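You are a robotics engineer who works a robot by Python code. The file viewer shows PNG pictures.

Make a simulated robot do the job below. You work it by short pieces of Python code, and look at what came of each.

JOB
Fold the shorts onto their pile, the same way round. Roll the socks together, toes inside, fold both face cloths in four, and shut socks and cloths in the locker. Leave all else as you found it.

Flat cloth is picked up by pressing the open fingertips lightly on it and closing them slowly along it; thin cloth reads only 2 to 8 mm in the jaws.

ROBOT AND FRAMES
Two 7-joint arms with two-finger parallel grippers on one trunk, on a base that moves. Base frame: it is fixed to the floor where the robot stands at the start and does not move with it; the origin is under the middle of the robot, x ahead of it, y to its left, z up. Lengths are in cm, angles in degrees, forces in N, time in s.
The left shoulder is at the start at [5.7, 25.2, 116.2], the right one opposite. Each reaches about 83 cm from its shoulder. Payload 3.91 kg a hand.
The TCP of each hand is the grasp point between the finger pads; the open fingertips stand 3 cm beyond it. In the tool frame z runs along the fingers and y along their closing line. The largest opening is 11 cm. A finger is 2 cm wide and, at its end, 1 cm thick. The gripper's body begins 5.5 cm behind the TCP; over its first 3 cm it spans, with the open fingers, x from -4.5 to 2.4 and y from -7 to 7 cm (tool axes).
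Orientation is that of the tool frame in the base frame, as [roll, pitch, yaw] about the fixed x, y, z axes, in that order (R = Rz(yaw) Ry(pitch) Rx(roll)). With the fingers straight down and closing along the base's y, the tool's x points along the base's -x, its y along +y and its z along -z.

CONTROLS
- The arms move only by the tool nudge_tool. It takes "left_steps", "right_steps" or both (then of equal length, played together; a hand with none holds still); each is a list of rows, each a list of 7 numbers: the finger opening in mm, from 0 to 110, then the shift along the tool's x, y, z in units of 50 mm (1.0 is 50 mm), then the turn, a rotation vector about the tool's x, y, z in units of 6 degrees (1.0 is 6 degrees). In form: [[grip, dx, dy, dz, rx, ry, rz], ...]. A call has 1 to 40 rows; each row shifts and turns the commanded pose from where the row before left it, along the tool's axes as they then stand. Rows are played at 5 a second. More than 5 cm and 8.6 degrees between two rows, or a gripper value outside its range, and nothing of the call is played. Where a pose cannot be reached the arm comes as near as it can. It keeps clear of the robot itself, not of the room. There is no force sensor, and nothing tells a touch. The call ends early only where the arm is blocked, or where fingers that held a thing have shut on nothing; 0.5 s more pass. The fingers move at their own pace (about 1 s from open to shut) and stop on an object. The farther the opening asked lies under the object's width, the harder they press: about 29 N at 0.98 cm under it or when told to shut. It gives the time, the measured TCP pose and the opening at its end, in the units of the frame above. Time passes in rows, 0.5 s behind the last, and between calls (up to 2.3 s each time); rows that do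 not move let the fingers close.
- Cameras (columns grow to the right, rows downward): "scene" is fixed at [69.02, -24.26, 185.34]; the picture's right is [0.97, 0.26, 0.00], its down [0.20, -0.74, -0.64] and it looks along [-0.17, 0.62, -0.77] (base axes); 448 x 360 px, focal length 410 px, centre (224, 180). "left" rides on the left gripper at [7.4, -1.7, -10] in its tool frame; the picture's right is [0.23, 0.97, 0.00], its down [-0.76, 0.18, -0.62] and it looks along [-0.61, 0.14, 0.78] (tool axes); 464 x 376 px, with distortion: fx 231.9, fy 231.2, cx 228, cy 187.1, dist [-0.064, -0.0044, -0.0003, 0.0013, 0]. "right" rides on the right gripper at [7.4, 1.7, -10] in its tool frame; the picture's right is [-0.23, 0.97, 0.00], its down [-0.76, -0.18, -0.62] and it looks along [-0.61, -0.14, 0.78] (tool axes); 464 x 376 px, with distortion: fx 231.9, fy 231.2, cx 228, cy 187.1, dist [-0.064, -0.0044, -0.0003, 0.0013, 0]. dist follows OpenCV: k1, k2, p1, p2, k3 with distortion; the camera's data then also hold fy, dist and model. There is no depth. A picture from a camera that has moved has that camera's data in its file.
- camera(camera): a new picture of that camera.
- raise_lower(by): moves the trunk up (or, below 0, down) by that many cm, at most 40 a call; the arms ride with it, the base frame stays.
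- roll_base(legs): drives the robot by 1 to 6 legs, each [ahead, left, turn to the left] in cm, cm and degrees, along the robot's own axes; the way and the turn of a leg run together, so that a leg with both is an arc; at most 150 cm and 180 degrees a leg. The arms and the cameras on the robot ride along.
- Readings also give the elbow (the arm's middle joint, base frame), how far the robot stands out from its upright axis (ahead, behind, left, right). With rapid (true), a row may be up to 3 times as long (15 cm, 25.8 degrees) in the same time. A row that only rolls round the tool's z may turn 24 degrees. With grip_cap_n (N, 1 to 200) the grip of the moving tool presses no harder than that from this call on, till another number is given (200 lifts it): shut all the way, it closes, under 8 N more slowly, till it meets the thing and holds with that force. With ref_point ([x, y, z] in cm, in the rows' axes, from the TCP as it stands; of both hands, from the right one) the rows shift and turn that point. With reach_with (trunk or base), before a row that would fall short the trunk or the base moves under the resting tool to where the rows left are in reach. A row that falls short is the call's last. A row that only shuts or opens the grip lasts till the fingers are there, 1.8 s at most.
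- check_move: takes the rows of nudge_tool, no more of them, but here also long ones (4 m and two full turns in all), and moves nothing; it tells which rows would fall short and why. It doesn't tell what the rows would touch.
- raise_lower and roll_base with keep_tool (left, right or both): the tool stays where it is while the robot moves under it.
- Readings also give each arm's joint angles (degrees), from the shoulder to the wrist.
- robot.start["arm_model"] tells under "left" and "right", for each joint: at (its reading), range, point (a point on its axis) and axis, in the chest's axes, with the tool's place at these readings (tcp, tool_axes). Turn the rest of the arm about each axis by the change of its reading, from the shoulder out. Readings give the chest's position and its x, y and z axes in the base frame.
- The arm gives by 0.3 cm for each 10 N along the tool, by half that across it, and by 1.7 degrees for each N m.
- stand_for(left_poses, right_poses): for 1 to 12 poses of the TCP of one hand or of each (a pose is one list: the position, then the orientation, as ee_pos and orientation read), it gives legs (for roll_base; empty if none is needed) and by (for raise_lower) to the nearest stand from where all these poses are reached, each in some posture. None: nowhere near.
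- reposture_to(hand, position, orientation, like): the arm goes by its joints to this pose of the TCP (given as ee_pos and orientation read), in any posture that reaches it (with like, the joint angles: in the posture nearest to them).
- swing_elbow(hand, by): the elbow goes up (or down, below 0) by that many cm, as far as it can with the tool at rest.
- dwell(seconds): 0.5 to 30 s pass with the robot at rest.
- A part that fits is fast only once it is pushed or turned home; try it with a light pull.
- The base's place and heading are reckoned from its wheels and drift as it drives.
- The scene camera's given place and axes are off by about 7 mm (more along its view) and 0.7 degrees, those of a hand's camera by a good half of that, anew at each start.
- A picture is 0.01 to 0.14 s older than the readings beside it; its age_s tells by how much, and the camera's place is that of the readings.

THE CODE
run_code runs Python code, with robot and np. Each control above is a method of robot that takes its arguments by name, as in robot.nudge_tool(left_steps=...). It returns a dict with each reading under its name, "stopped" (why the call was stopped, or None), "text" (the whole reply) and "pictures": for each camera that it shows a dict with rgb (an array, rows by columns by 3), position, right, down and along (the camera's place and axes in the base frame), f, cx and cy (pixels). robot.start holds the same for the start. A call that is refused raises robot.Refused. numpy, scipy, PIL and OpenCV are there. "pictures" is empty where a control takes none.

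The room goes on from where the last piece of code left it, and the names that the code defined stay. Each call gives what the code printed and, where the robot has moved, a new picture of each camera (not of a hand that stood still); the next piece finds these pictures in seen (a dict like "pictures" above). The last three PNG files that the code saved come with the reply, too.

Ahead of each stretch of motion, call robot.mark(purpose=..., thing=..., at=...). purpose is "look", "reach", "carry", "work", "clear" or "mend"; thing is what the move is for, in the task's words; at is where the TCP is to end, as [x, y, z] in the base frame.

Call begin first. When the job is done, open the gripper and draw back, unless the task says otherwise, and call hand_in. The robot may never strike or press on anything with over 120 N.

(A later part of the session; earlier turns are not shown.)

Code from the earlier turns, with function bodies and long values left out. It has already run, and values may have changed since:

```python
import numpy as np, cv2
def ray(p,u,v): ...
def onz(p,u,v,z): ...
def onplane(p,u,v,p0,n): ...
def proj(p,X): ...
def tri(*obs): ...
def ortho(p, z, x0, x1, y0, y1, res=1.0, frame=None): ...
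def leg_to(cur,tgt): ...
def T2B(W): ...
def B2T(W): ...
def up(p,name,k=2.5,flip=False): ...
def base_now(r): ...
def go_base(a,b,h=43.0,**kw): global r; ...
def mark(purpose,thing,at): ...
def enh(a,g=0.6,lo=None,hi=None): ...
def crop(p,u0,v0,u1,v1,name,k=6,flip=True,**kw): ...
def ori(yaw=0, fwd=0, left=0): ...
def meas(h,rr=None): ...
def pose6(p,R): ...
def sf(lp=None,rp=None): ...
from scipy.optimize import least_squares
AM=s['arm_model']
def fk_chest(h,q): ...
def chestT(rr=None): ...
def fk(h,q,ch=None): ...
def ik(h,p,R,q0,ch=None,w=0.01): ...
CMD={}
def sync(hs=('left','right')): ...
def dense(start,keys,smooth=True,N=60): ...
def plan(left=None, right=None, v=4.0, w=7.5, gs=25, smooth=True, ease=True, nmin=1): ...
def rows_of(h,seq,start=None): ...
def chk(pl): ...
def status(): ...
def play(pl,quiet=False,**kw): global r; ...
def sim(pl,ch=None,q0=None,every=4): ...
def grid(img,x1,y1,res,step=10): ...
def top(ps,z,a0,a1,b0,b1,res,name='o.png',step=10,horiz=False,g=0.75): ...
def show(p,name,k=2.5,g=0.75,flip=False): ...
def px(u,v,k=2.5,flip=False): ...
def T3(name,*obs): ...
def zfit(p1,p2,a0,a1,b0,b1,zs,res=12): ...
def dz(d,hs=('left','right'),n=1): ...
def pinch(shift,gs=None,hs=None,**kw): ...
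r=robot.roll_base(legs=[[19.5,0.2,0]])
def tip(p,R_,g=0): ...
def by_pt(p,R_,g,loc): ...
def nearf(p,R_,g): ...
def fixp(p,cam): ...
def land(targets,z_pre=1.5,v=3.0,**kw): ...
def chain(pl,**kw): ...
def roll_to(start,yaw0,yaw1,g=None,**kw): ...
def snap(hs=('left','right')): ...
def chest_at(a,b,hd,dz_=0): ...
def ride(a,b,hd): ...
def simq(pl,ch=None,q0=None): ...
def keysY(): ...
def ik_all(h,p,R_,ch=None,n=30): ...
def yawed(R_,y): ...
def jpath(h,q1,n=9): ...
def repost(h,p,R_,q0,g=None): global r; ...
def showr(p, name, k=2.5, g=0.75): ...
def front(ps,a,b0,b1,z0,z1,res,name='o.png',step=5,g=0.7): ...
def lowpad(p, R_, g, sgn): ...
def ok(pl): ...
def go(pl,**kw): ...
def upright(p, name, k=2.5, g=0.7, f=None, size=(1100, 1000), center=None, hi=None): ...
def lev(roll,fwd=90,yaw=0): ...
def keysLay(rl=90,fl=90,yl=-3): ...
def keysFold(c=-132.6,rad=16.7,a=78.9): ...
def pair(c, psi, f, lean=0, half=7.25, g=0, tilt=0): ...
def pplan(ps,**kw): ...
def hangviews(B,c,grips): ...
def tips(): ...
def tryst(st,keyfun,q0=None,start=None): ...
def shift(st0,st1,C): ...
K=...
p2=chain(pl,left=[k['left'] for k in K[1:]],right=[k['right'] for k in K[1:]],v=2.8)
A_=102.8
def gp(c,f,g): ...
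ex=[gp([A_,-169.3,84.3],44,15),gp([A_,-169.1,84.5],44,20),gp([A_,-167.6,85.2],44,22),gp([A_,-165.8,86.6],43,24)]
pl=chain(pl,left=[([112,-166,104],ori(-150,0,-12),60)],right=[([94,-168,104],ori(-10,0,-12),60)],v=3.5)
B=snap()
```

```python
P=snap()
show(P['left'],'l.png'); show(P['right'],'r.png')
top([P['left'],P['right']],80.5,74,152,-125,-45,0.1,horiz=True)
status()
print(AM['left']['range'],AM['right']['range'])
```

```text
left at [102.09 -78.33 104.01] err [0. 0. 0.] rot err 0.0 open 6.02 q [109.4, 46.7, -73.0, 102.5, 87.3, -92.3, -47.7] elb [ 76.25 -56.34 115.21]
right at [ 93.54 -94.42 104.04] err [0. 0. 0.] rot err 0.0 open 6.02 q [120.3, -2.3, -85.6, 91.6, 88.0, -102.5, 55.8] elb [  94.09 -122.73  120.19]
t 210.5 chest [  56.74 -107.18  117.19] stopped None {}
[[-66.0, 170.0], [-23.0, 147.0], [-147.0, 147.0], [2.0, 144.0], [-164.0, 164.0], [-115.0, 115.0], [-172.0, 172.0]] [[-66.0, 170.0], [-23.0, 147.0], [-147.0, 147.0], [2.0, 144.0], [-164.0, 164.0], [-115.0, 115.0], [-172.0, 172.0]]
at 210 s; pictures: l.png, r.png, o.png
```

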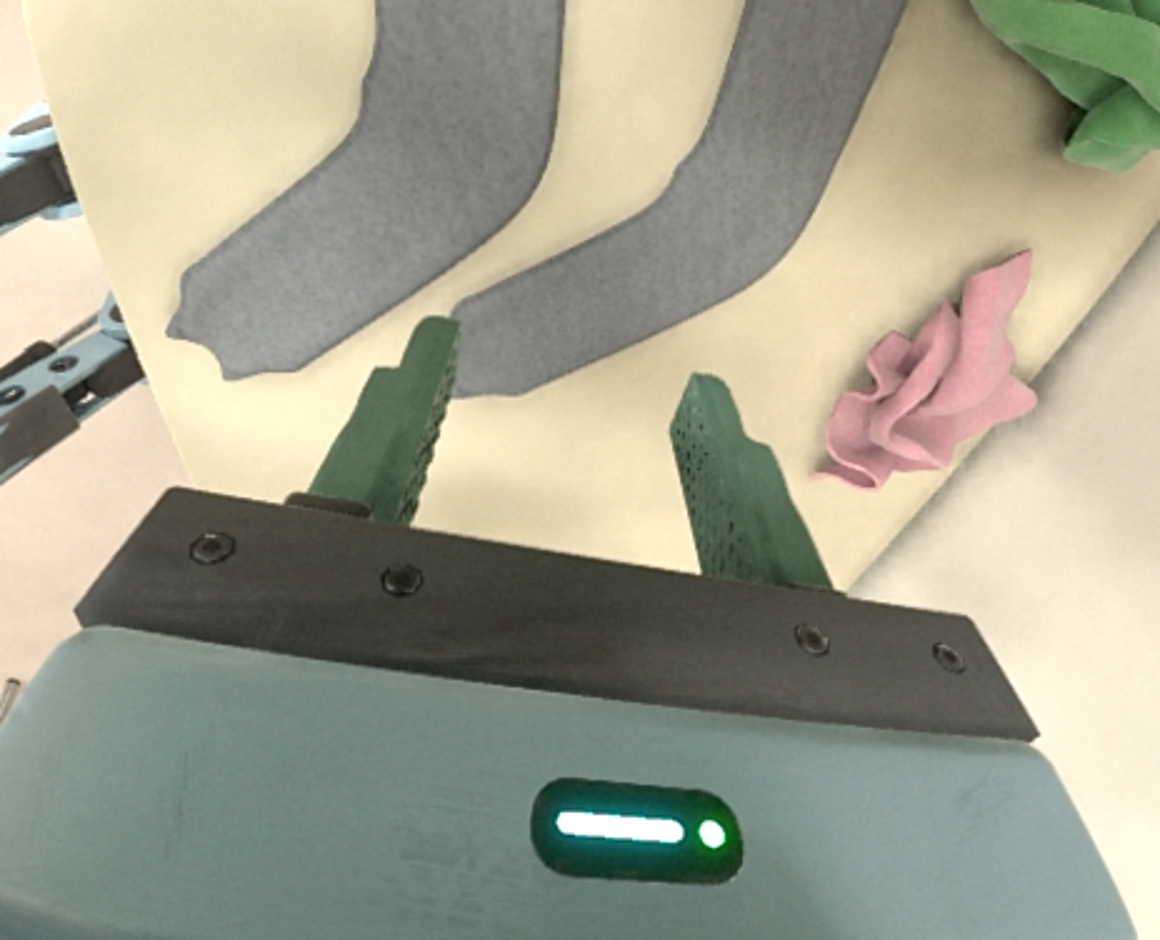

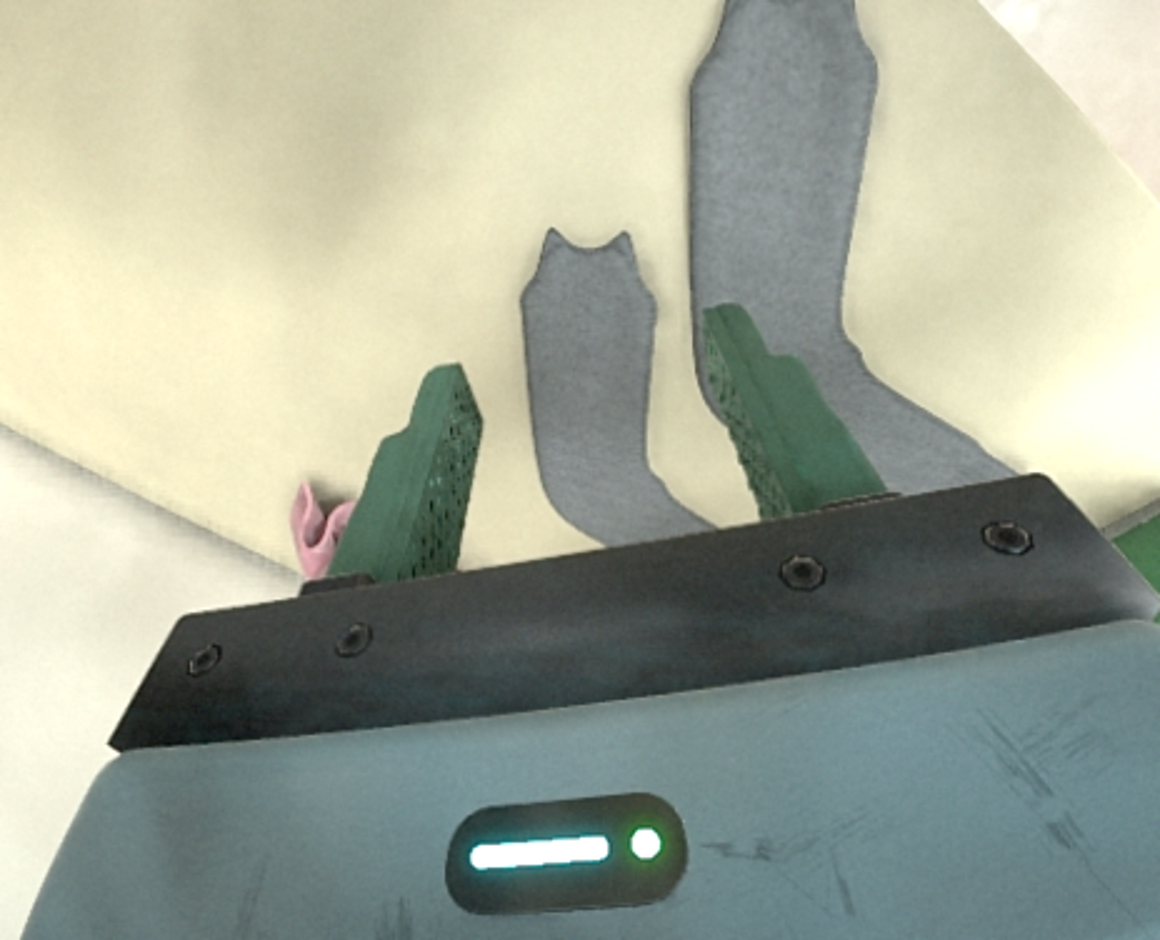

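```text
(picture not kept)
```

```python
top([P['left'],P['right']],80.3,74,152,-115,-50,10,horiz=True,step=5)
print(CMD['left'][1].as_matrix().round(2),CMD['right'][1].as_matrix().round(2))
```

```text
[[ 0.08  0.98  0.17]
 [ 0.99 -0.06 -0.12]
 [-0.1   0.18 -0.98]] [[-0.7  -0.7   0.17]
 [-0.72  0.69 -0.11]
 [-0.04 -0.2  -0.98]]
at 210 s; pictures: o.png
```

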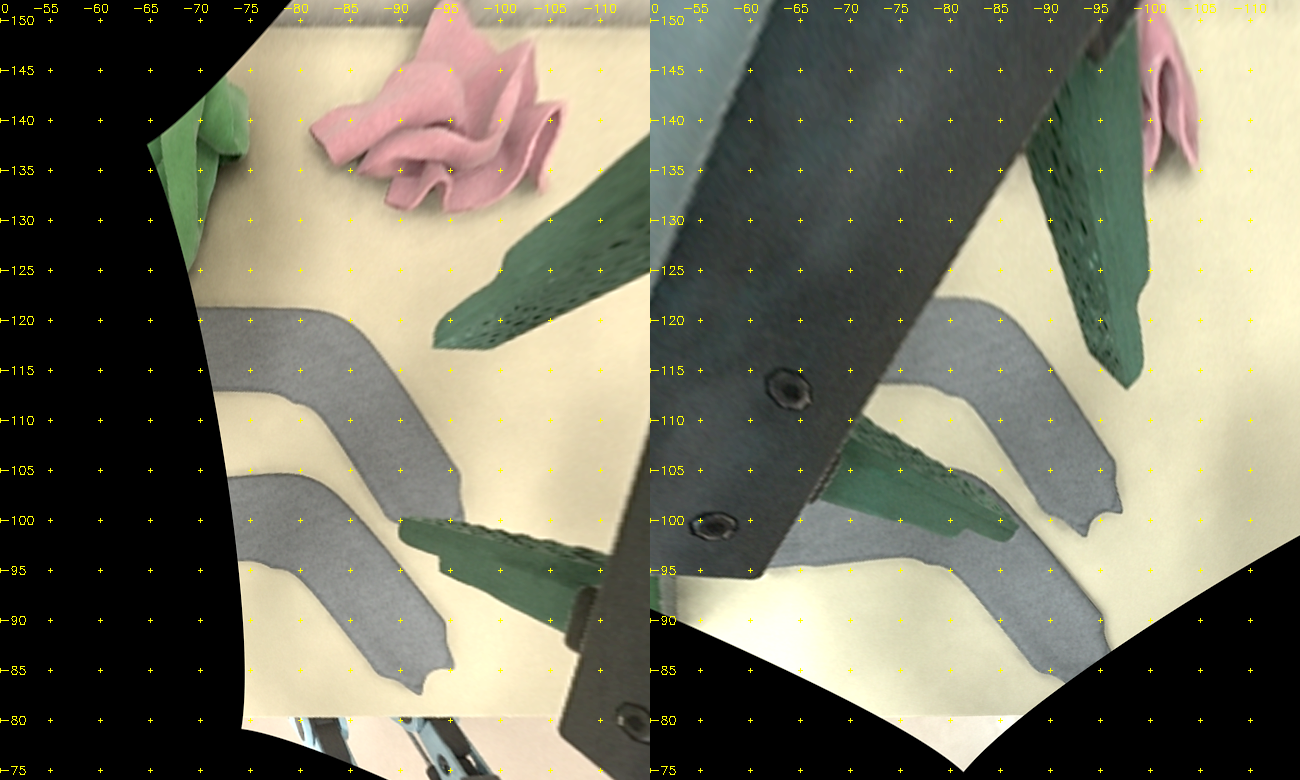

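```python
for nm,L,Rr in [('closing a',ori(-90,0,8),None),('closing b',ori(0,12,0),None)]:
    pl=plan(left=[((117,-67,95),L,45),((117,-67,83),L,45),((117,-67,86),L,45),((96.3,-64.5,86),L,45),((96.3,-64.5,83),L,45)],
        right=[((102.5,-93.3,95),ori(35),45),((102.5,-93.3,83),ori(35),45),((102.5,-93.3,86),ori(35),45),((87.5,-90.8,86),ori(40),45),((87.5,-90.8,83),ori(40),45)],smooth=False)
    print(nm); chk(pl); sim(pl,every=3)
_,_,pts=fk('left',np.array(r['left_joint angles'])); print(pts, np.linalg.norm(np.diff(pts,axis=0),axis=1))
```

```text
closing a
16 rows: left hand would fall short: row 9 (row 9: the arm is stretched; short by 1.7 cm and 0.0 degrees; another posture of the arm reaches the last pose; with reach_with the robot looks for a place from which the rows are in reach)
left 0 [103.51 -77.24 103.15] [109.  45. -74.  98.  86. -93. -50.] e 0.0 0.0 elb [ 76.92 -56.88 115.1 ]
left 3 [112.07 -70.74  97.98] [110.  33. -81.  66.  80. -93. -68.] e 0.0 0.0 elb [ 81.73 -62.14 114.63]
left 6 [117.   -67.    89.94] [106.  15. -85.  25.  76. -85. -87.] e 0.0 0.0 elb [ 86.36 -71.55 112.07]
left 9 [115.03 -66.76  86.  ] [102.  21. -85.  37.  75. -82. -81.] e 0.0 0.1 elb [ 84.66 -68.24 109.87]
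left 12 [103.19 -65.33  86.  ] [ 98.  48. -86.  84.  73. -85. -61.] e 0.0 0.0 elb [ 75.14 -56.18 109.94]
left 15 [ 96.3 -64.5  83. ] [ 94.  58. -88.  99.  70. -81. -55.] e 0.0 0.0 elb [ 69.96 -52.97 109.46]
right 0 [ 94.4  -94.32 103.18] [ 119.   -2.  -86.   90.   87. -101.   55.] e 0.0 0.0 elb [  94.25 -122.98  119.53]
right 3 [ 99.54 -93.67  97.99] [113.  -1. -88.  79.  85. -95.  49.] e 0.0 0.0 elb [  94.54 -123.47  115.84]
right 6 [102.5  -93.3   89.94] [105.  -2. -91.  69.  82. -87.  44.] e 0.0 0.0 elb [  93.97 -122.87  111.24]
right 9 [101.07 -93.06  86.  ] [102.  -3. -93.  69.  79. -83.  46.] e 0.0 0.0 elb [  93.5  -122.7   109.12]
right 12 [ 92.49 -91.63  86.  ] [101.  -3. -95.  84.  77. -85.  58.] e 0.0 0.0 elb [  93.23 -122.29  108.49]
right 15 [ 87.5 -90.8  83. ] [ 97.  -6. -98.  88.  74. -83.  64.] e 0.0 0.0 elb [  92.21 -120.97  106.52]
closing b
24 rows: every row is in reach
left 0 [102.66 -77.89 103.66] [109.  47. -73. 101.  87. -92. -45.] e 0.0 0.0 elb [ 76.38 -56.41 115.08]
left 3 [106.12 -75.26 101.57] [107.  45. -74.  93.  83. -89. -30.] e 0.0 0.0 elb [ 76.95 -56.96 114.23]
left 6 [109.58 -72.64  99.49] [106.  42. -74.  84.  80. -87. -16.] e 0.0 0.0 elb [ 78.05 -58.06 113.44]
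left 9 [113.03 -70.01  97.4 ] [105.  38. -75.  72.  77. -85.  -2.] e 0.0 0.0 elb [ 79.69 -59.86 112.76]
left 12 [116.49 -67.39  95.31] [105.  32. -75.  55.  75. -82.  11.] e 0.0 0.0 elb [ 81.99 -62.83 112.36]
left 15 [117.   -67.    85.12] [ 97.  27. -76.  45.  73. -72.   9.] e 0.0 0.0 elb [ 82.52 -65.17 107.93]
left 18 [110.58 -66.22  86.  ] [ 94.  42. -76.  72.  72. -74.  21.] e 0.0 0.0 elb [ 76.96 -58.38 107.82]
left 21 [ 99.07 -64.84  86.  ] [ 88.  62. -77. 101.  70. -73.  32.] e 0.0 0.0 elb [ 67.45 -51.9  109.03]
left 23 [ 96.3 -64.5  83. ] [ 84.  65. -78. 105.  67. -68.  34.] e 0.0 0.0 elb [ 65.38 -51.22 108.61]
right 0 [ 93.89 -94.38 103.69] [ 120.   -2.  -86.   91.   88. -102.   55.] e 0.0 0.0 elb [  94.18 -122.86  119.91]
right 3 [ 95.97 -94.12 101.6 ] [117.  -1. -87.  87.  87. -99.  54.] e 0.0 0.0 elb [  94.42 -123.26  118.37]
right 6 [ 98.04 -93.86  99.5 ] [115.  -1. -87.  83.  86. -96.  51.] e 0.0 0.0 elb [  94.53 -123.46  116.88]
right 9 [100.12 -93.6   97.41] [112.  -1. -88.  77.  85. -94.  49.] e 0.0 0.0 elb [  94.52 -123.44  115.44]
right 12 [102.19 -93.34  95.31] [110.  -2. -88.  71.  85. -91.  46.] e 0.0 0.0 elb [  94.37 -123.14  114.06]
right 15 [102.5  -93.3   85.12] [101.  -3. -93.  65.  79. -82.  43.] e 0.0 0.0 elb [  93.33 -122.41  108.76]
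right 18 [ 97.85 -92.52  86.  ] [101.  -2. -94.  76.  78. -84.  51.] e 0.0 0.0 elb [  93.49 -122.83  108.89]
right 21 [ 89.51 -91.14  86.  ] [100.  -5. -95.  88.  76. -85.  63.] e 0.0 0.0 elb [  92.95 -121.64  108.22]
right 23 [ 87.5 -90.8  83. ] [ 97.  -6. -98.  88.  74. -83.  64.] e 0.0 0.0 elb [  92.21 -120.97  106.52]
[[ 55.92 -88.91 116.38]
 [ 54.91 -81.98 116.39]
 [ 60.61 -73.81 115.83]
 [ 76.33 -56.36 115.23]
 [ 85.03 -61.3  117.59]
 [ 98.87 -76.12 122.62]
 [ 99.79 -76.77 117.23]] [ 7.    9.98 23.49 10.28 20.89  5.51]
at 210 s; pictures: scene
```

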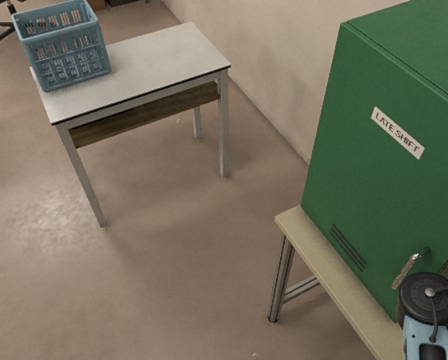

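```python
mark('reach','socks',(117,-67,83))
pl=plan(left=[((115,-67,94),ori(0,14,0),42)],right=[((102.3,-93.3,94),ori(35),42)],w=8.4)
go(pl)
P=snap()
show(P['left'],'l.png',flip=True); show(P['right'],'r.png',flip=True)
top([P['left'],P['right']],80.3,76,130,-105,-48,11,horiz=True,step=5)
```

```text
left at [114.89 -66.93  94.04] err [-0.11  0.07  0.04] rot err 0.3 open 4.31 q [102.2, 36.3, -74.5, 63.5, 73.3, -79.8, 17.7] elb [ 80.09 -60.61 111.4 ]
right at [102.32 -93.27  94.05] err [0.02 0.03 0.05] rot err 0.2 open 4.14 q [109.6, -1.7, -89.9, 70.5, 85.6, -88.8, 45.5] elb [  94.31 -123.09  113.91]
t 214.5 chest [  56.64 -107.1   117.3 ] stopped None {"left joints allow a turn about the tool's z of": [190.0, -160.0], "right joints allow a turn about the tool's z of": [140.0, -210.0]}
at 214 s; pictures: scene, right, left, l.png, r.png, o.png
```

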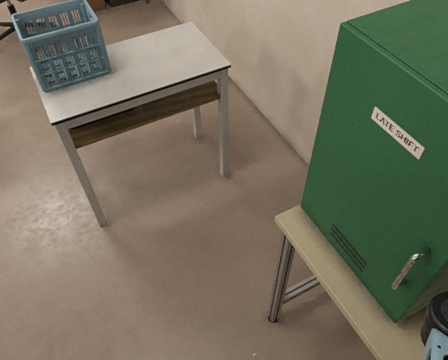

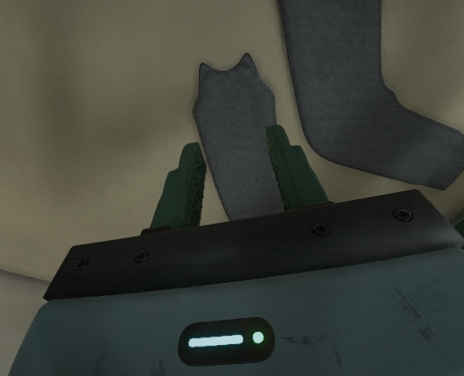

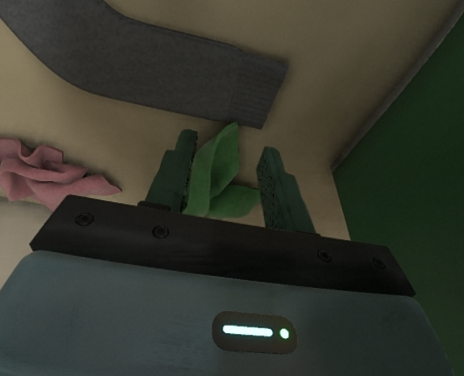

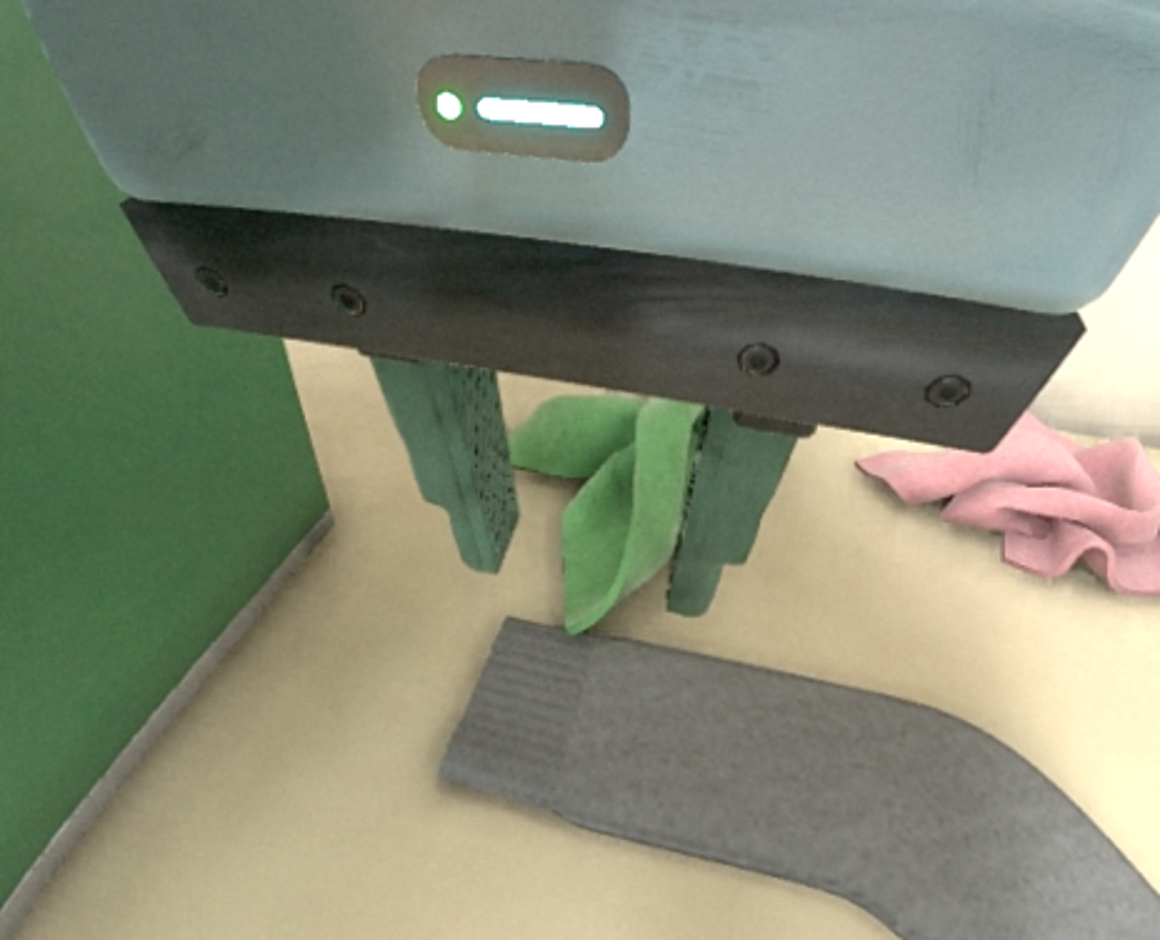

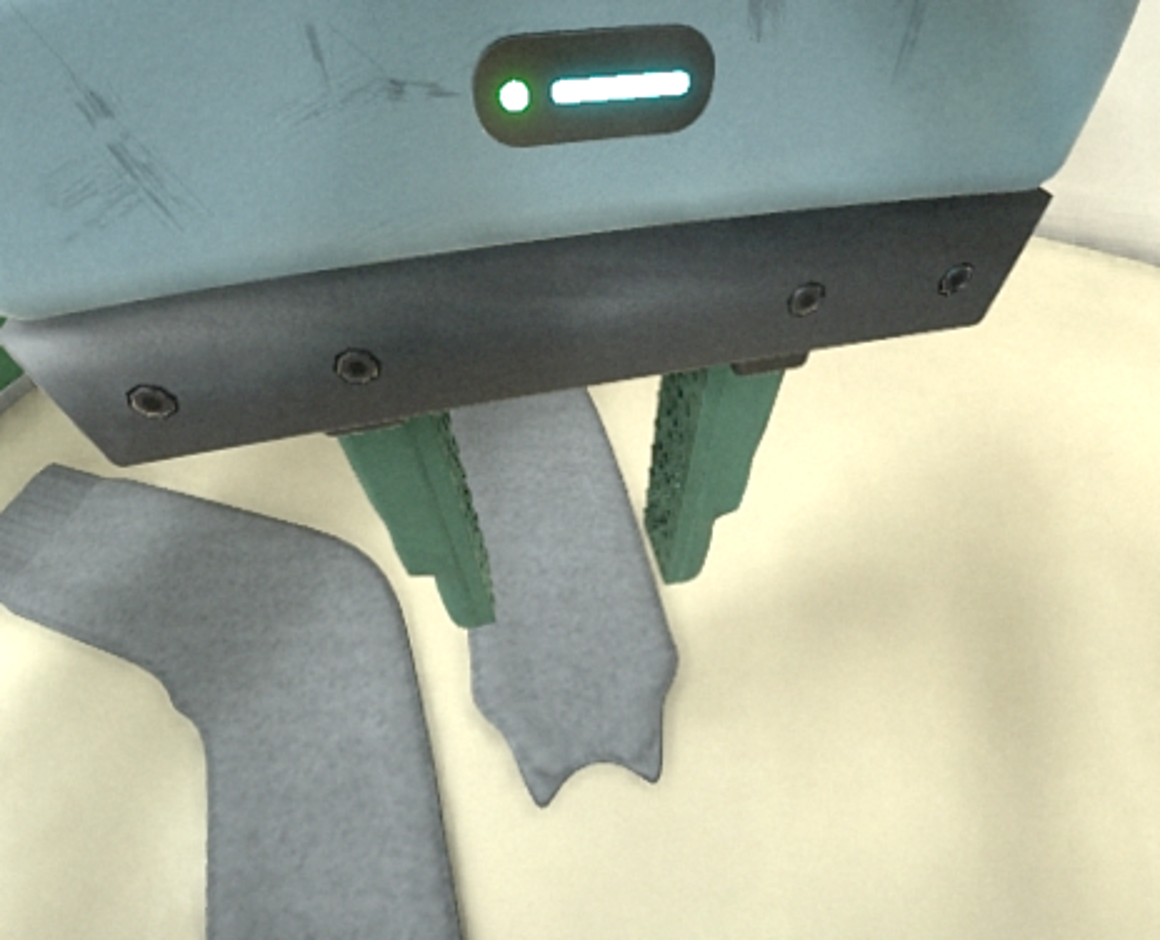

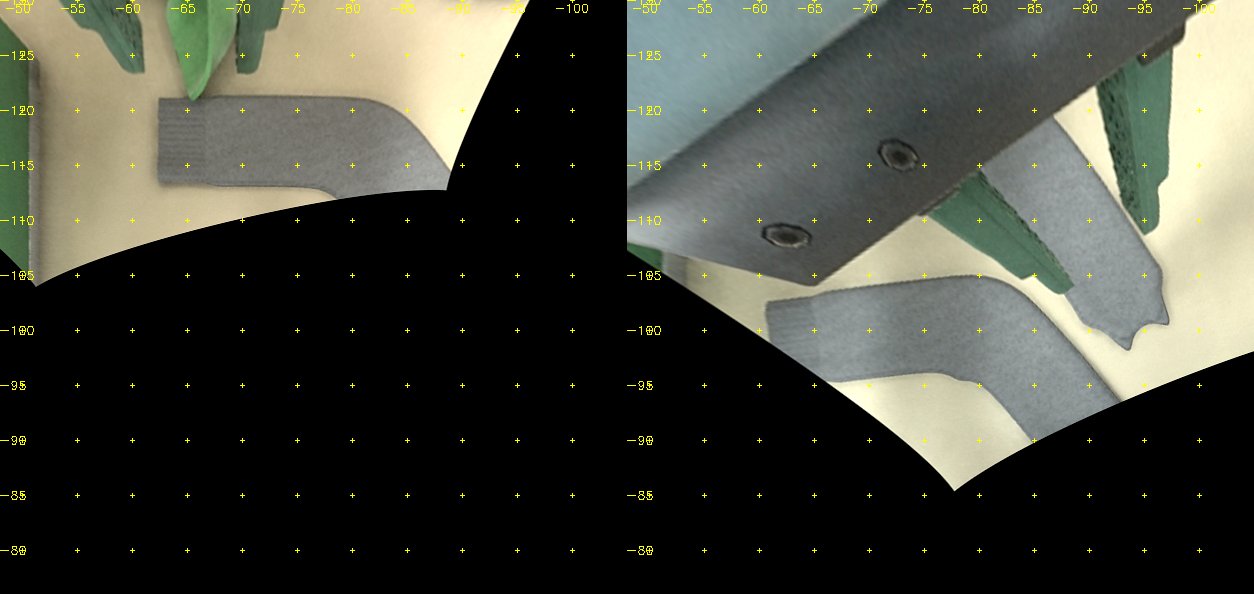

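```python
RL=ori(0,14,0); RR=ori(35)
pL=np.array([116.5,-65.6,83.1]); pR=np.array([102.2,-93.5,82.95])
pl=land({'left':(pL,RL,40),'right':(pR,RR,40)})
go(pl)
pinch({'left':(0,0,0),'right':(0,0,0)})
P=snap(); show(P['left'],'l.png',flip=True); show(P['right'],'r.png',flip=True)
```

```text
left at [116.42 -65.61  83.17] err [-0.08 -0.01  0.07] rot err 0.2 open 4.0 q [93.9, 29.2, -73.9, 47.1, 70.8, -68.4, 8.9] elb [ 81.42 -64.14 106.62]
right at [102.18 -93.51  83.06] err [-0.02 -0.01  0.11] rot err 0.3 open 4.06 q [100.2, -3.2, -95.9, 65.0, 79.3, -79.8, 43.0] elb [  93.09 -122.33  108.09]
t 216.9 chest [  56.66 -107.1   117.19] stopped None {"left joints allow a turn about the tool's z of": [180.0, -170.0], "right joints allow a turn about the tool's z of": [130.0, -210.0]}
left at [116.42 -65.58  83.18] err [-0.08  0.02  0.08] rot err 0.3 open 0.34 q [93.8, 29.3, -73.8, 47.2, 70.7, -68.3, 8.9] elb [ 81.35 -64.09 106.49]
right at [102.16 -93.5   83.06] err [-0.04  0.    0.11] rot err 0.2 open 0.42 q [100.1, -3.0, -95.7, 65.3, 79.2, -79.6, 43.4] elb [  93.15 -122.41  108.01]
t 238.9 chest [  56.66 -107.1   117.18] stopped None {"left joints allow a turn about the tool's z of": [180.0, -170.0], "right joints allow a turn about the tool's z of": [130.0, -210.0]}
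at 239 s; pictures: scene, right, left, l.png, r.png
```

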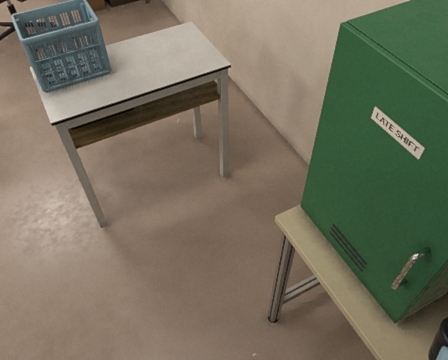

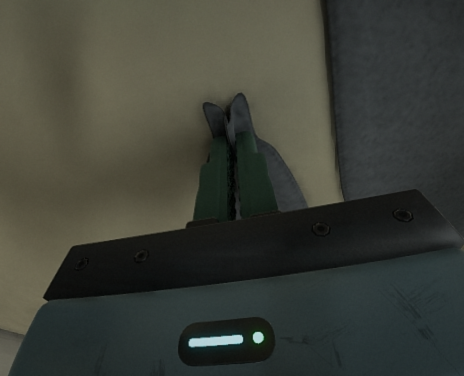

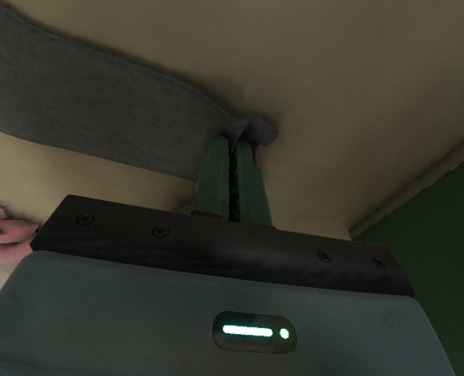

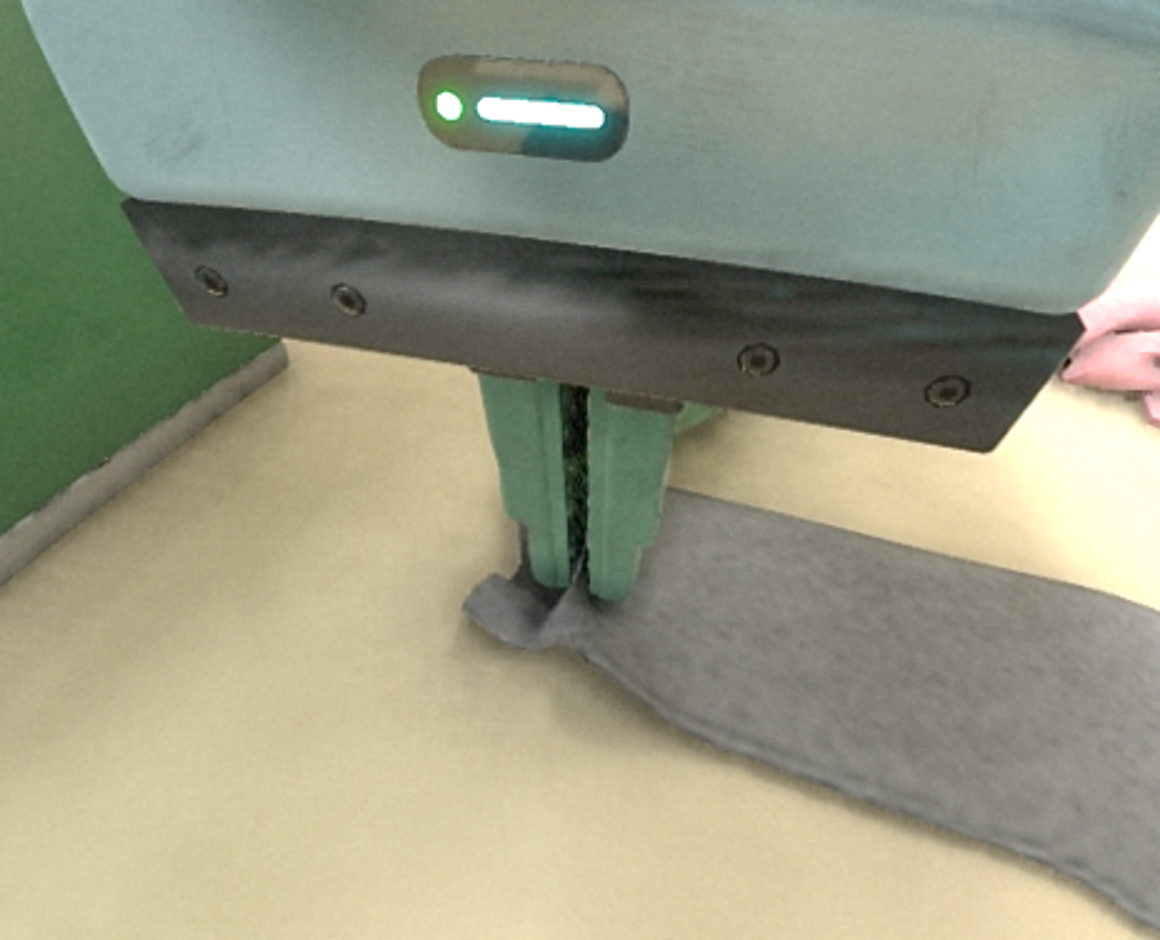

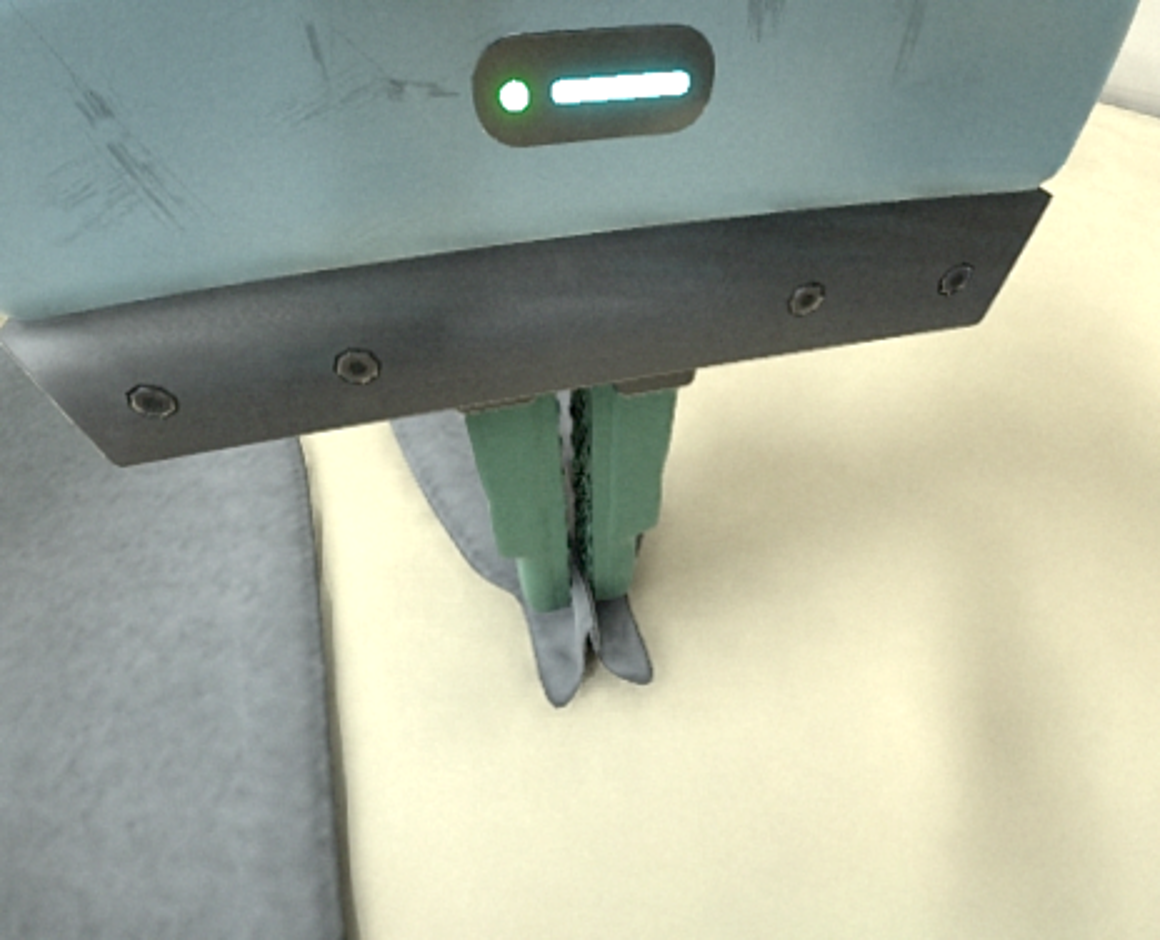

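```python
RL2=ori(5,12,12); RR2=ori(40.5)
tL=np.array([99.6,-63.0,80.9]); pR2=np.array([87.7,-90.55,83.35])
pL2=tip(tL,RL2)[0]
keysL=[((114.5,-65.8,86.0),RL,0),((102,-64.2,86.3),RL2,0),(pL2+[0,0,1.0],RL2,0),(pL2,RL2,0)]
keysR=[((100.6,-93.2,85.8),RR,0),((90,-91,86.1),RR2,0),(pR2+[0,0,1.0],RR2,0),(pR2,RR2,0)]
pl=plan(left=keysL,right=keysR,v=2.2)
res=sim(pl,every=3)
_,_,pts=fk('left',res['left']); print(pts)
mark('carry','socks',pR2)
go(pl)
P=snap(); show(P['left'],'l.png',flip=True); show(P['right'],'r.png',flip=True)
top([P['left'],P['right']],80.4,76,118,-105,-48,11,horiz=True,step=5)
```

```text
left 0 [116.06 -65.68  84.05] [ 94.  31. -74.  50.  71. -70.  10.] e 0.0 0.0 elb [ 80.99 -63.43 106.88]
left 3 [110.84 -65.52  86.18] [ 93.  42. -75.  73.  66. -75.  25.] e 0.0 0.0 elb [ 76.88 -58.4  107.57]
left 6 [104.63 -64.63  86.29] [ 91.  51. -77.  91.  61. -79.  36.] e 0.0 0.0 elb [ 72.66 -54.92 108.01]
left 9 [ 98.98 -63.62  84.8 ] [ 88.  59. -79. 103.  57. -79.  43.] e 0.0 0.0 elb [ 68.57 -52.57 108.18]
left 10 [ 98.98 -63.62  83.77] [ 87.  59. -79. 102.  57. -78.  43.] e 0.0 0.0 elb [ 68.62 -52.7  107.8 ]
right 0 [101.87 -93.44  83.88] [101.  -3. -95.  66.  80. -81.  44.] e 0.0 0.0 elb [  93.25 -122.54  108.5 ]
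right 3 [ 97.55 -92.58  85.98] [102.  -2. -95.  76.  80. -83.  51.] e 0.0 0.0 elb [  93.55 -122.86  109.37]
right 6 [ 92.18 -91.45  86.09] [102.  -4. -96.  84.  78. -84.  58.] e 0.0 0.0 elb [  93.24 -122.03  109.09]
right 9 [ 87.7  -90.55  84.38] [100.  -6. -98.  88.  76. -83.  64.] e 0.0 0.0 elb [  92.47 -120.71  107.84]
right 10 [ 87.7  -90.55  83.35] [ 99.  -6. -99.  87.  75. -82.  64.] e 0.0 0.0 elb [  92.3  -120.66  107.32]
[[ 55.83 -88.83 116.37]
 [ 54.81 -81.9  116.37]
 [ 58.15 -72.8  113.99]
 [ 68.62 -52.7  107.8 ]
 [ 78.12 -55.79 105.37]
 [ 95.05 -67.54 101.95]
 [ 96.19 -66.4   96.68]]
left at [ 98.92 -63.53  83.82] err [-0.06  0.09  0.05] rot err 0.3 open 0.34 q [88.1, 59.0, -80.9, 101.8, 57.2, -77.1, 43.0] elb [ 68.64 -52.63 108.21]
right at [ 87.62 -90.51  83.38] err [-0.08  0.04  0.03] rot err 0.1 open 0.42 q [98.3, -6.4, -98.7, 87.1, 74.7, -82.7, 63.6] elb [  92.24 -120.62  107.09]
t 241.6 chest [  56.62 -107.1   117.24] stopped None {"left joints allow a turn about the tool's z of": [220.0, -210.0], "right joints allow a turn about the tool's z of": [130.0, -230.0]}
at 242 s; pictures: scene, right, left, l.png, r.png, o.png
```

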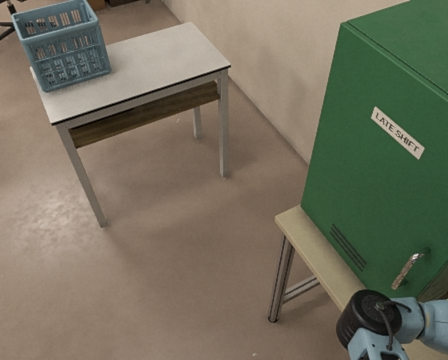

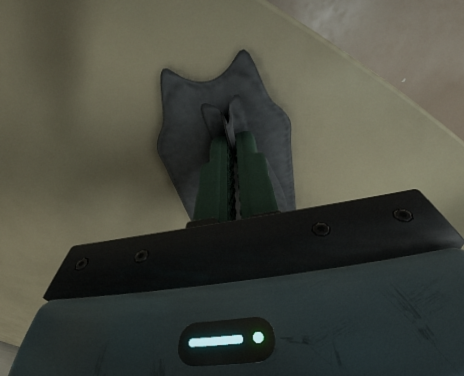

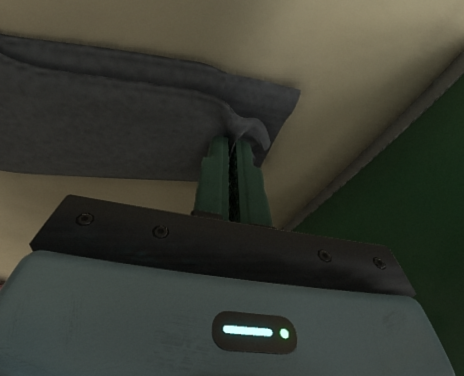

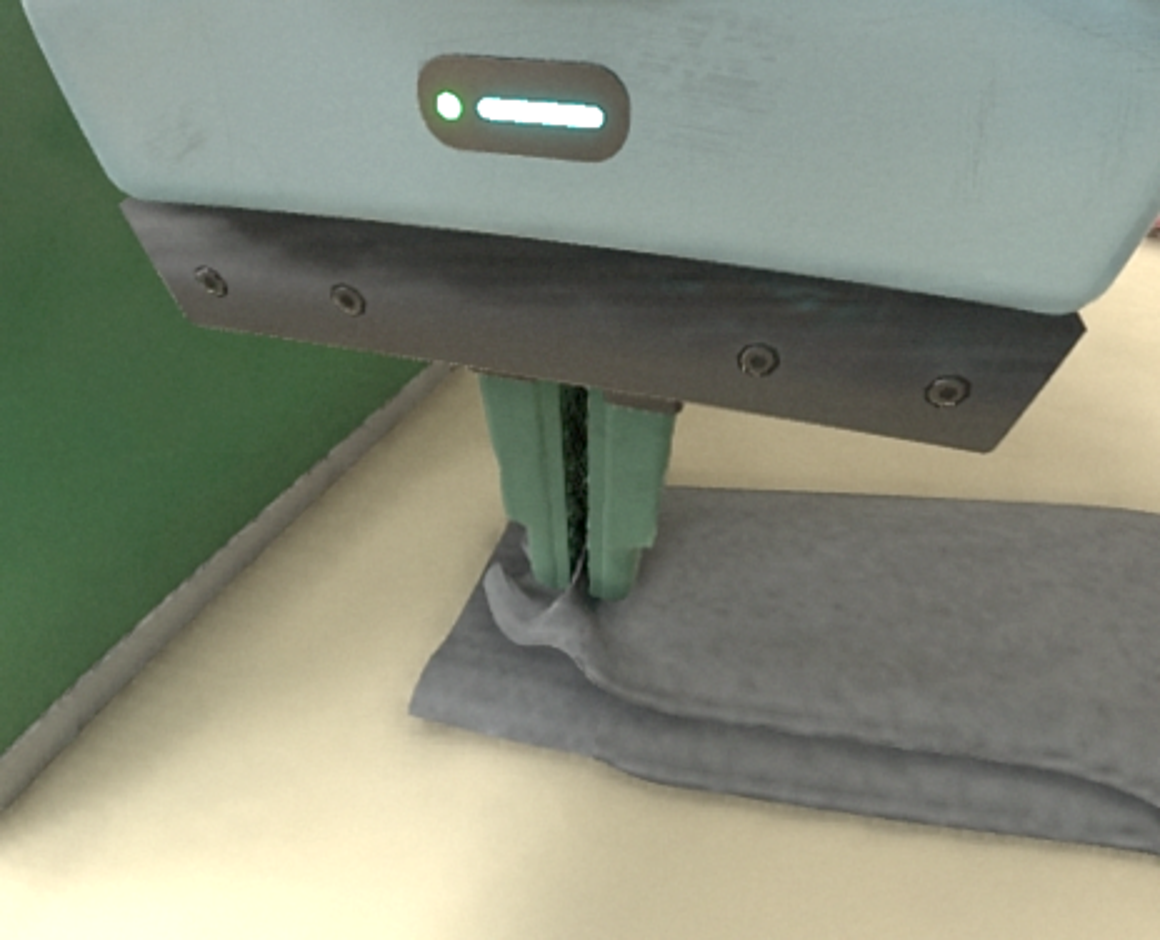

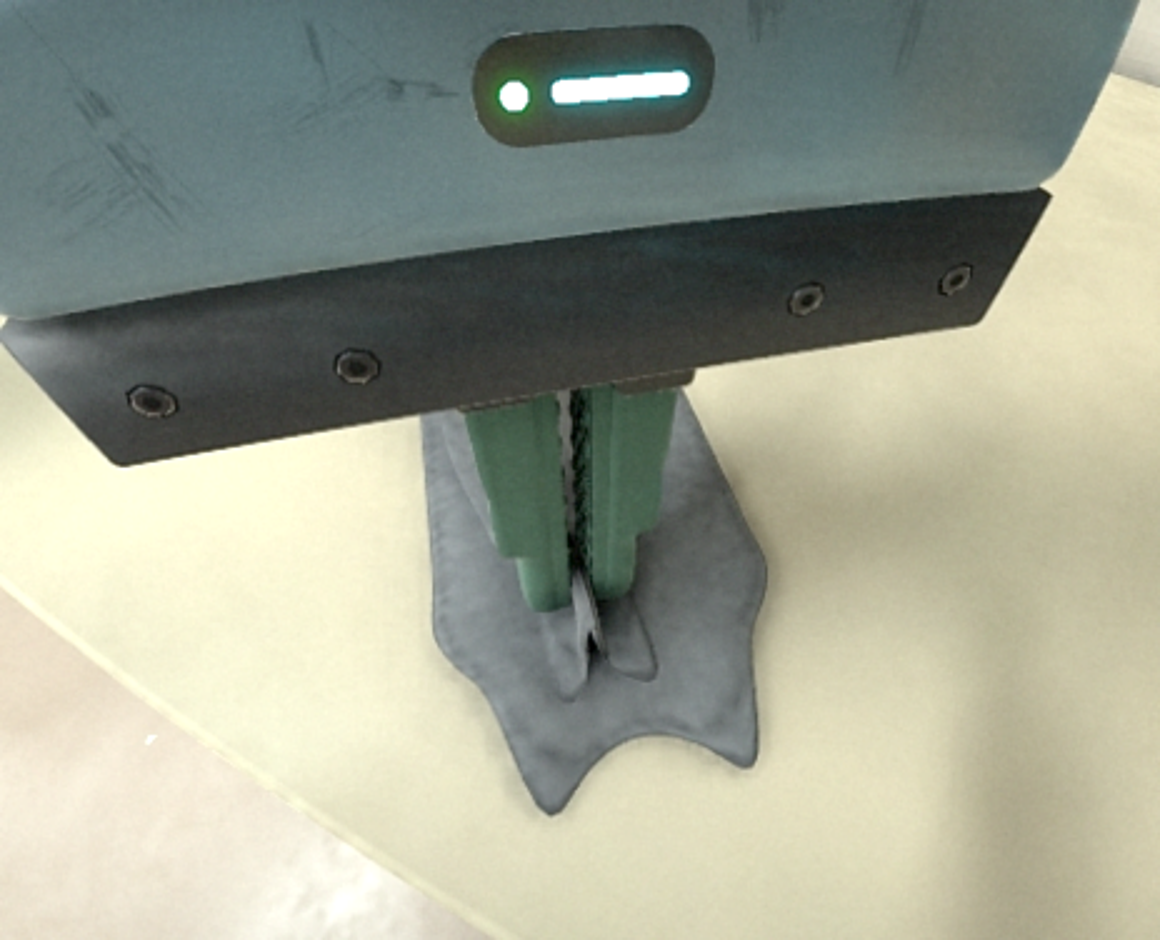

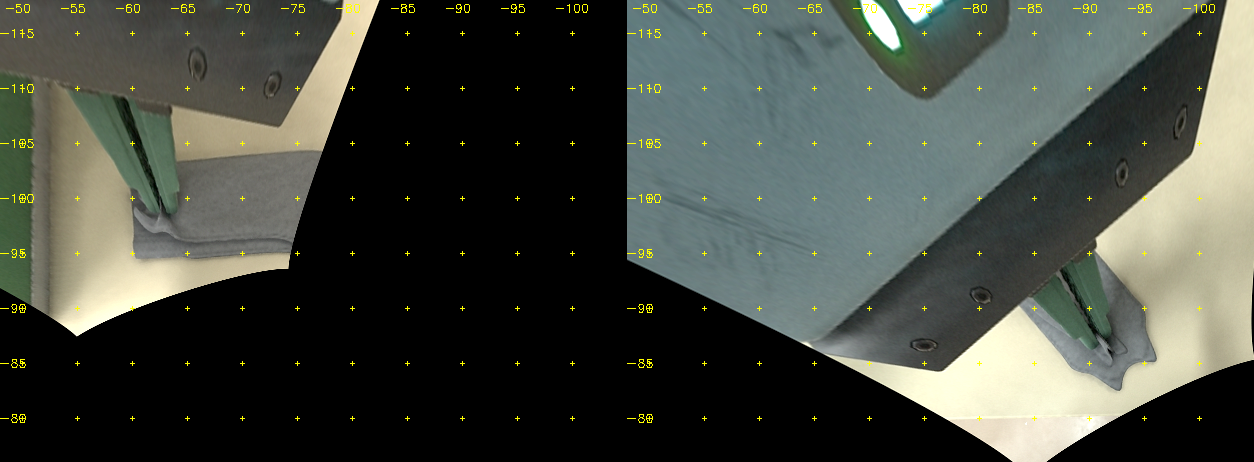

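```python
q=np.array([60,50,-70,100,0,0,0.])
for q5,q7 in [(0,0),(90,0),(160,0),(-160,0),(0,160)]:
    qq=q.copy(); qq[4]=q5; qq[6]=q7
    p,Rm,pts=fk('left',qq); print(q5,q7,p,Rm[:,2],Rm[:,0])
def straight(h,p,d,q0,ch=None):
    d=np.array(d,float); d/=np.linalg.norm(d); rg=np.array(AM[h]['range'])
    def f(x):
        pp,Rm,_=fk(h,np.r_[x,0,0,0],ch); return np.r_[pp-p,10*(Rm[:,2]-d)]
    o=least_squares(f,q0[:4],bounds=(rg[:4,0]+3,rg[:4,1]-3)); qq=np.r_[o.x,0,0,0]; pp,Rm,pts=fk(h,qq,ch)
    return qq,pp,Rm,pts
def dirv(yaw,pitch): y,p_=np.radians([yaw,pitch]); return np.array([np.cos(y)*np.cos(p_),np.sin(y)*np.cos(p_),np.sin(p_)])
def from_dir(h,yaw,pitch,z,q0,ch=None):
    d=dirv(yaw,pitch); rg=np.array(AM[h]['range'])
    def f(x):
        pp,Rm,_=fk(h,np.r_[x,0,0,0],ch); return np.r_[pp[2]-z,50*(Rm[:,2]-d),0.01*(x-q0[:4])]
    o=least_squares(f,q0[:4],bounds=(rg[:4,0]+3,rg[:4,1]-3)); qq=np.r_[o.x,0,0,0]; pp,Rm,pts=fk(h,qq,ch)
    return qq,pp,Rm,pts
for tgt,yaw,pitch in [((100,-92,108),-50,0),((100,-92,105),-50,-10),((98,-92,100),-50,-25),((95,-95,108),-60,0),((105,-88,108),-40,0)]:
    qq,pp,Rm,pts=straight('left',np.array(tgt,float),dirv(yaw,pitch),np.array([88,59,-81,102.]))
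    print(tgt,np.round(qq[:4]),pp,'yaw %.0f pitch %.0f'%(np.degrees(np.arctan2(Rm[1,2],Rm[0,2])),np.degrees(np.arcsin(Rm[2,2]))),'x',Rm[:,0],'elb',pts[3])
```

```text
0 0 [102.95 -85.53  82.05] [ 0.72 -0.63 -0.29] [ 0.39  0.71 -0.58]
90 0 [102.97 -85.51  82.05] [ 0.72 -0.63 -0.29] [-0.57 -0.31 -0.76]
160 0 [102.97 -85.51  82.04] [ 0.72 -0.63 -0.29] [-0.56 -0.78  0.28]
-160 0 [102.96 -85.51  82.03] [ 0.72 -0.63 -0.29] [-0.18 -0.57  0.8 ]
0 160 [102.96 -85.52  82.05] [ 0.72 -0.63 -0.29] [-0.56 -0.78  0.28]
(100, -92, 108) [ 86.  58. -74. 123.] [100.08 -91.84 107.95] yaw -55 pitch 1 x [ 0.79  0.55 -0.29] elb [ 68.95 -52.95 107.6 ]
(100, -92, 105) [106.  58. -96. 122.] [100.11 -91.79 104.98] yaw -56 pitch -9 x [ 0.8   0.57 -0.19] elb [ 70.49 -52.59 113.18]
(98, -92, 100) [ 130.   52. -126.  122.] [ 98.19 -91.72 100.05] yaw -60 pitch -25 x [ 0.85  0.53 -0.06] elb [ 72.95 -54.23 121.02]
(95, -95, 108) [ 88.  59. -78. 130.] [ 95.03 -94.94 107.98] yaw -61 pitch 0 x [ 0.84  0.46 -0.29] elb [ 68.76 -52.62 108.45]
(105, -88, 108) [ 84.  57. -69. 115.] [105.12 -87.77 107.92] yaw -47 pitch 2 x [ 0.71  0.64 -0.29] elb [ 69.18 -53.29 106.91]
at 242 s; pictures: none, as the robot has not moved
```

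```python
mark('clear','socks',(86.8,-91.6,87))
pL=CMD['left'][0]; pR=CMD['right'][0]
pl=plan(left=[(pL+[-0.9,0.3,-0.15],RL2,0),(pL+[-1.0,0.3,-0.15],RL2,36)],right=[(pR+[0,0,-0.1],RR2,0),(pR+[0,0,-0.15],RR2,42)],smooth=False,v=1.0,gs=11,ease=False)
pl=chain(pl,left=[(pL+[-1,0,3],RL2,40),((97,-67,96),ori(0,25,0),70)],right=[(pR+[0,0,2.5],ori(48),42),((87.0,-91.4,88),ori(130),42)],w=8.4)
sim({'right':pl['right']},every=6)
go(pl)
P=snap(); show(P['left'],'l.png',flip=True); show(P['right'],'r.png',flip=True)
top([P['left'],P['right']],80.4,76,112,-105,-55,13,horiz=True,step=5)
```

```text
right 0 [ 87.7  -90.55  83.25] [ 98.  -6. -99.  87.  75. -82.  63.] e 0.0 0.0 elb [  92.19 -120.7   107.07]
right 6 [ 87.7  -90.55  85.98] [101.  -6. -97.  89.  77. -84.  52.] e 0.0 0.0 elb [  92.7  -120.76  108.84]
right 12 [ 87.35 -90.98  87.28] [105.  -6. -99.  91.  81. -83.   5.] e 0.0 0.0 elb [  93.18 -120.96  110.75]
right 16 [ 87.  -91.4  88. ] [107.  -5. -99.  93.  82. -82. -22.] e 0.0 0.0 elb [  93.43 -121.22  111.73]
left at [ 96.98 -66.99  96.05] err [-0.02  0.01  0.05] rot err 0.2 open 6.86 q [94.3, 70.9, -72.9, 119.8, 67.4, -72.7, 41.5] elb [ 63.35 -49.79 112.69]
right at [ 86.97 -91.44  87.95] err [-0.03 -0.04 -0.05] rot err 0.2 open 4.17 q [106.8, -5.0, -99.4, 93.4, 82.2, -81.6, -22.3] elb [  93.53 -121.25  111.82]
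t 245.8 chest [  56.64 -107.1   117.22] stopped None {"left joints allow a turn about the tool's z of": [210.0, -130.0], "right joints allow a turn about the tool's z of": [210.0, -150.0]}
at 246 s; pictures: scene, right, left, l.png, r.png, o.png
```

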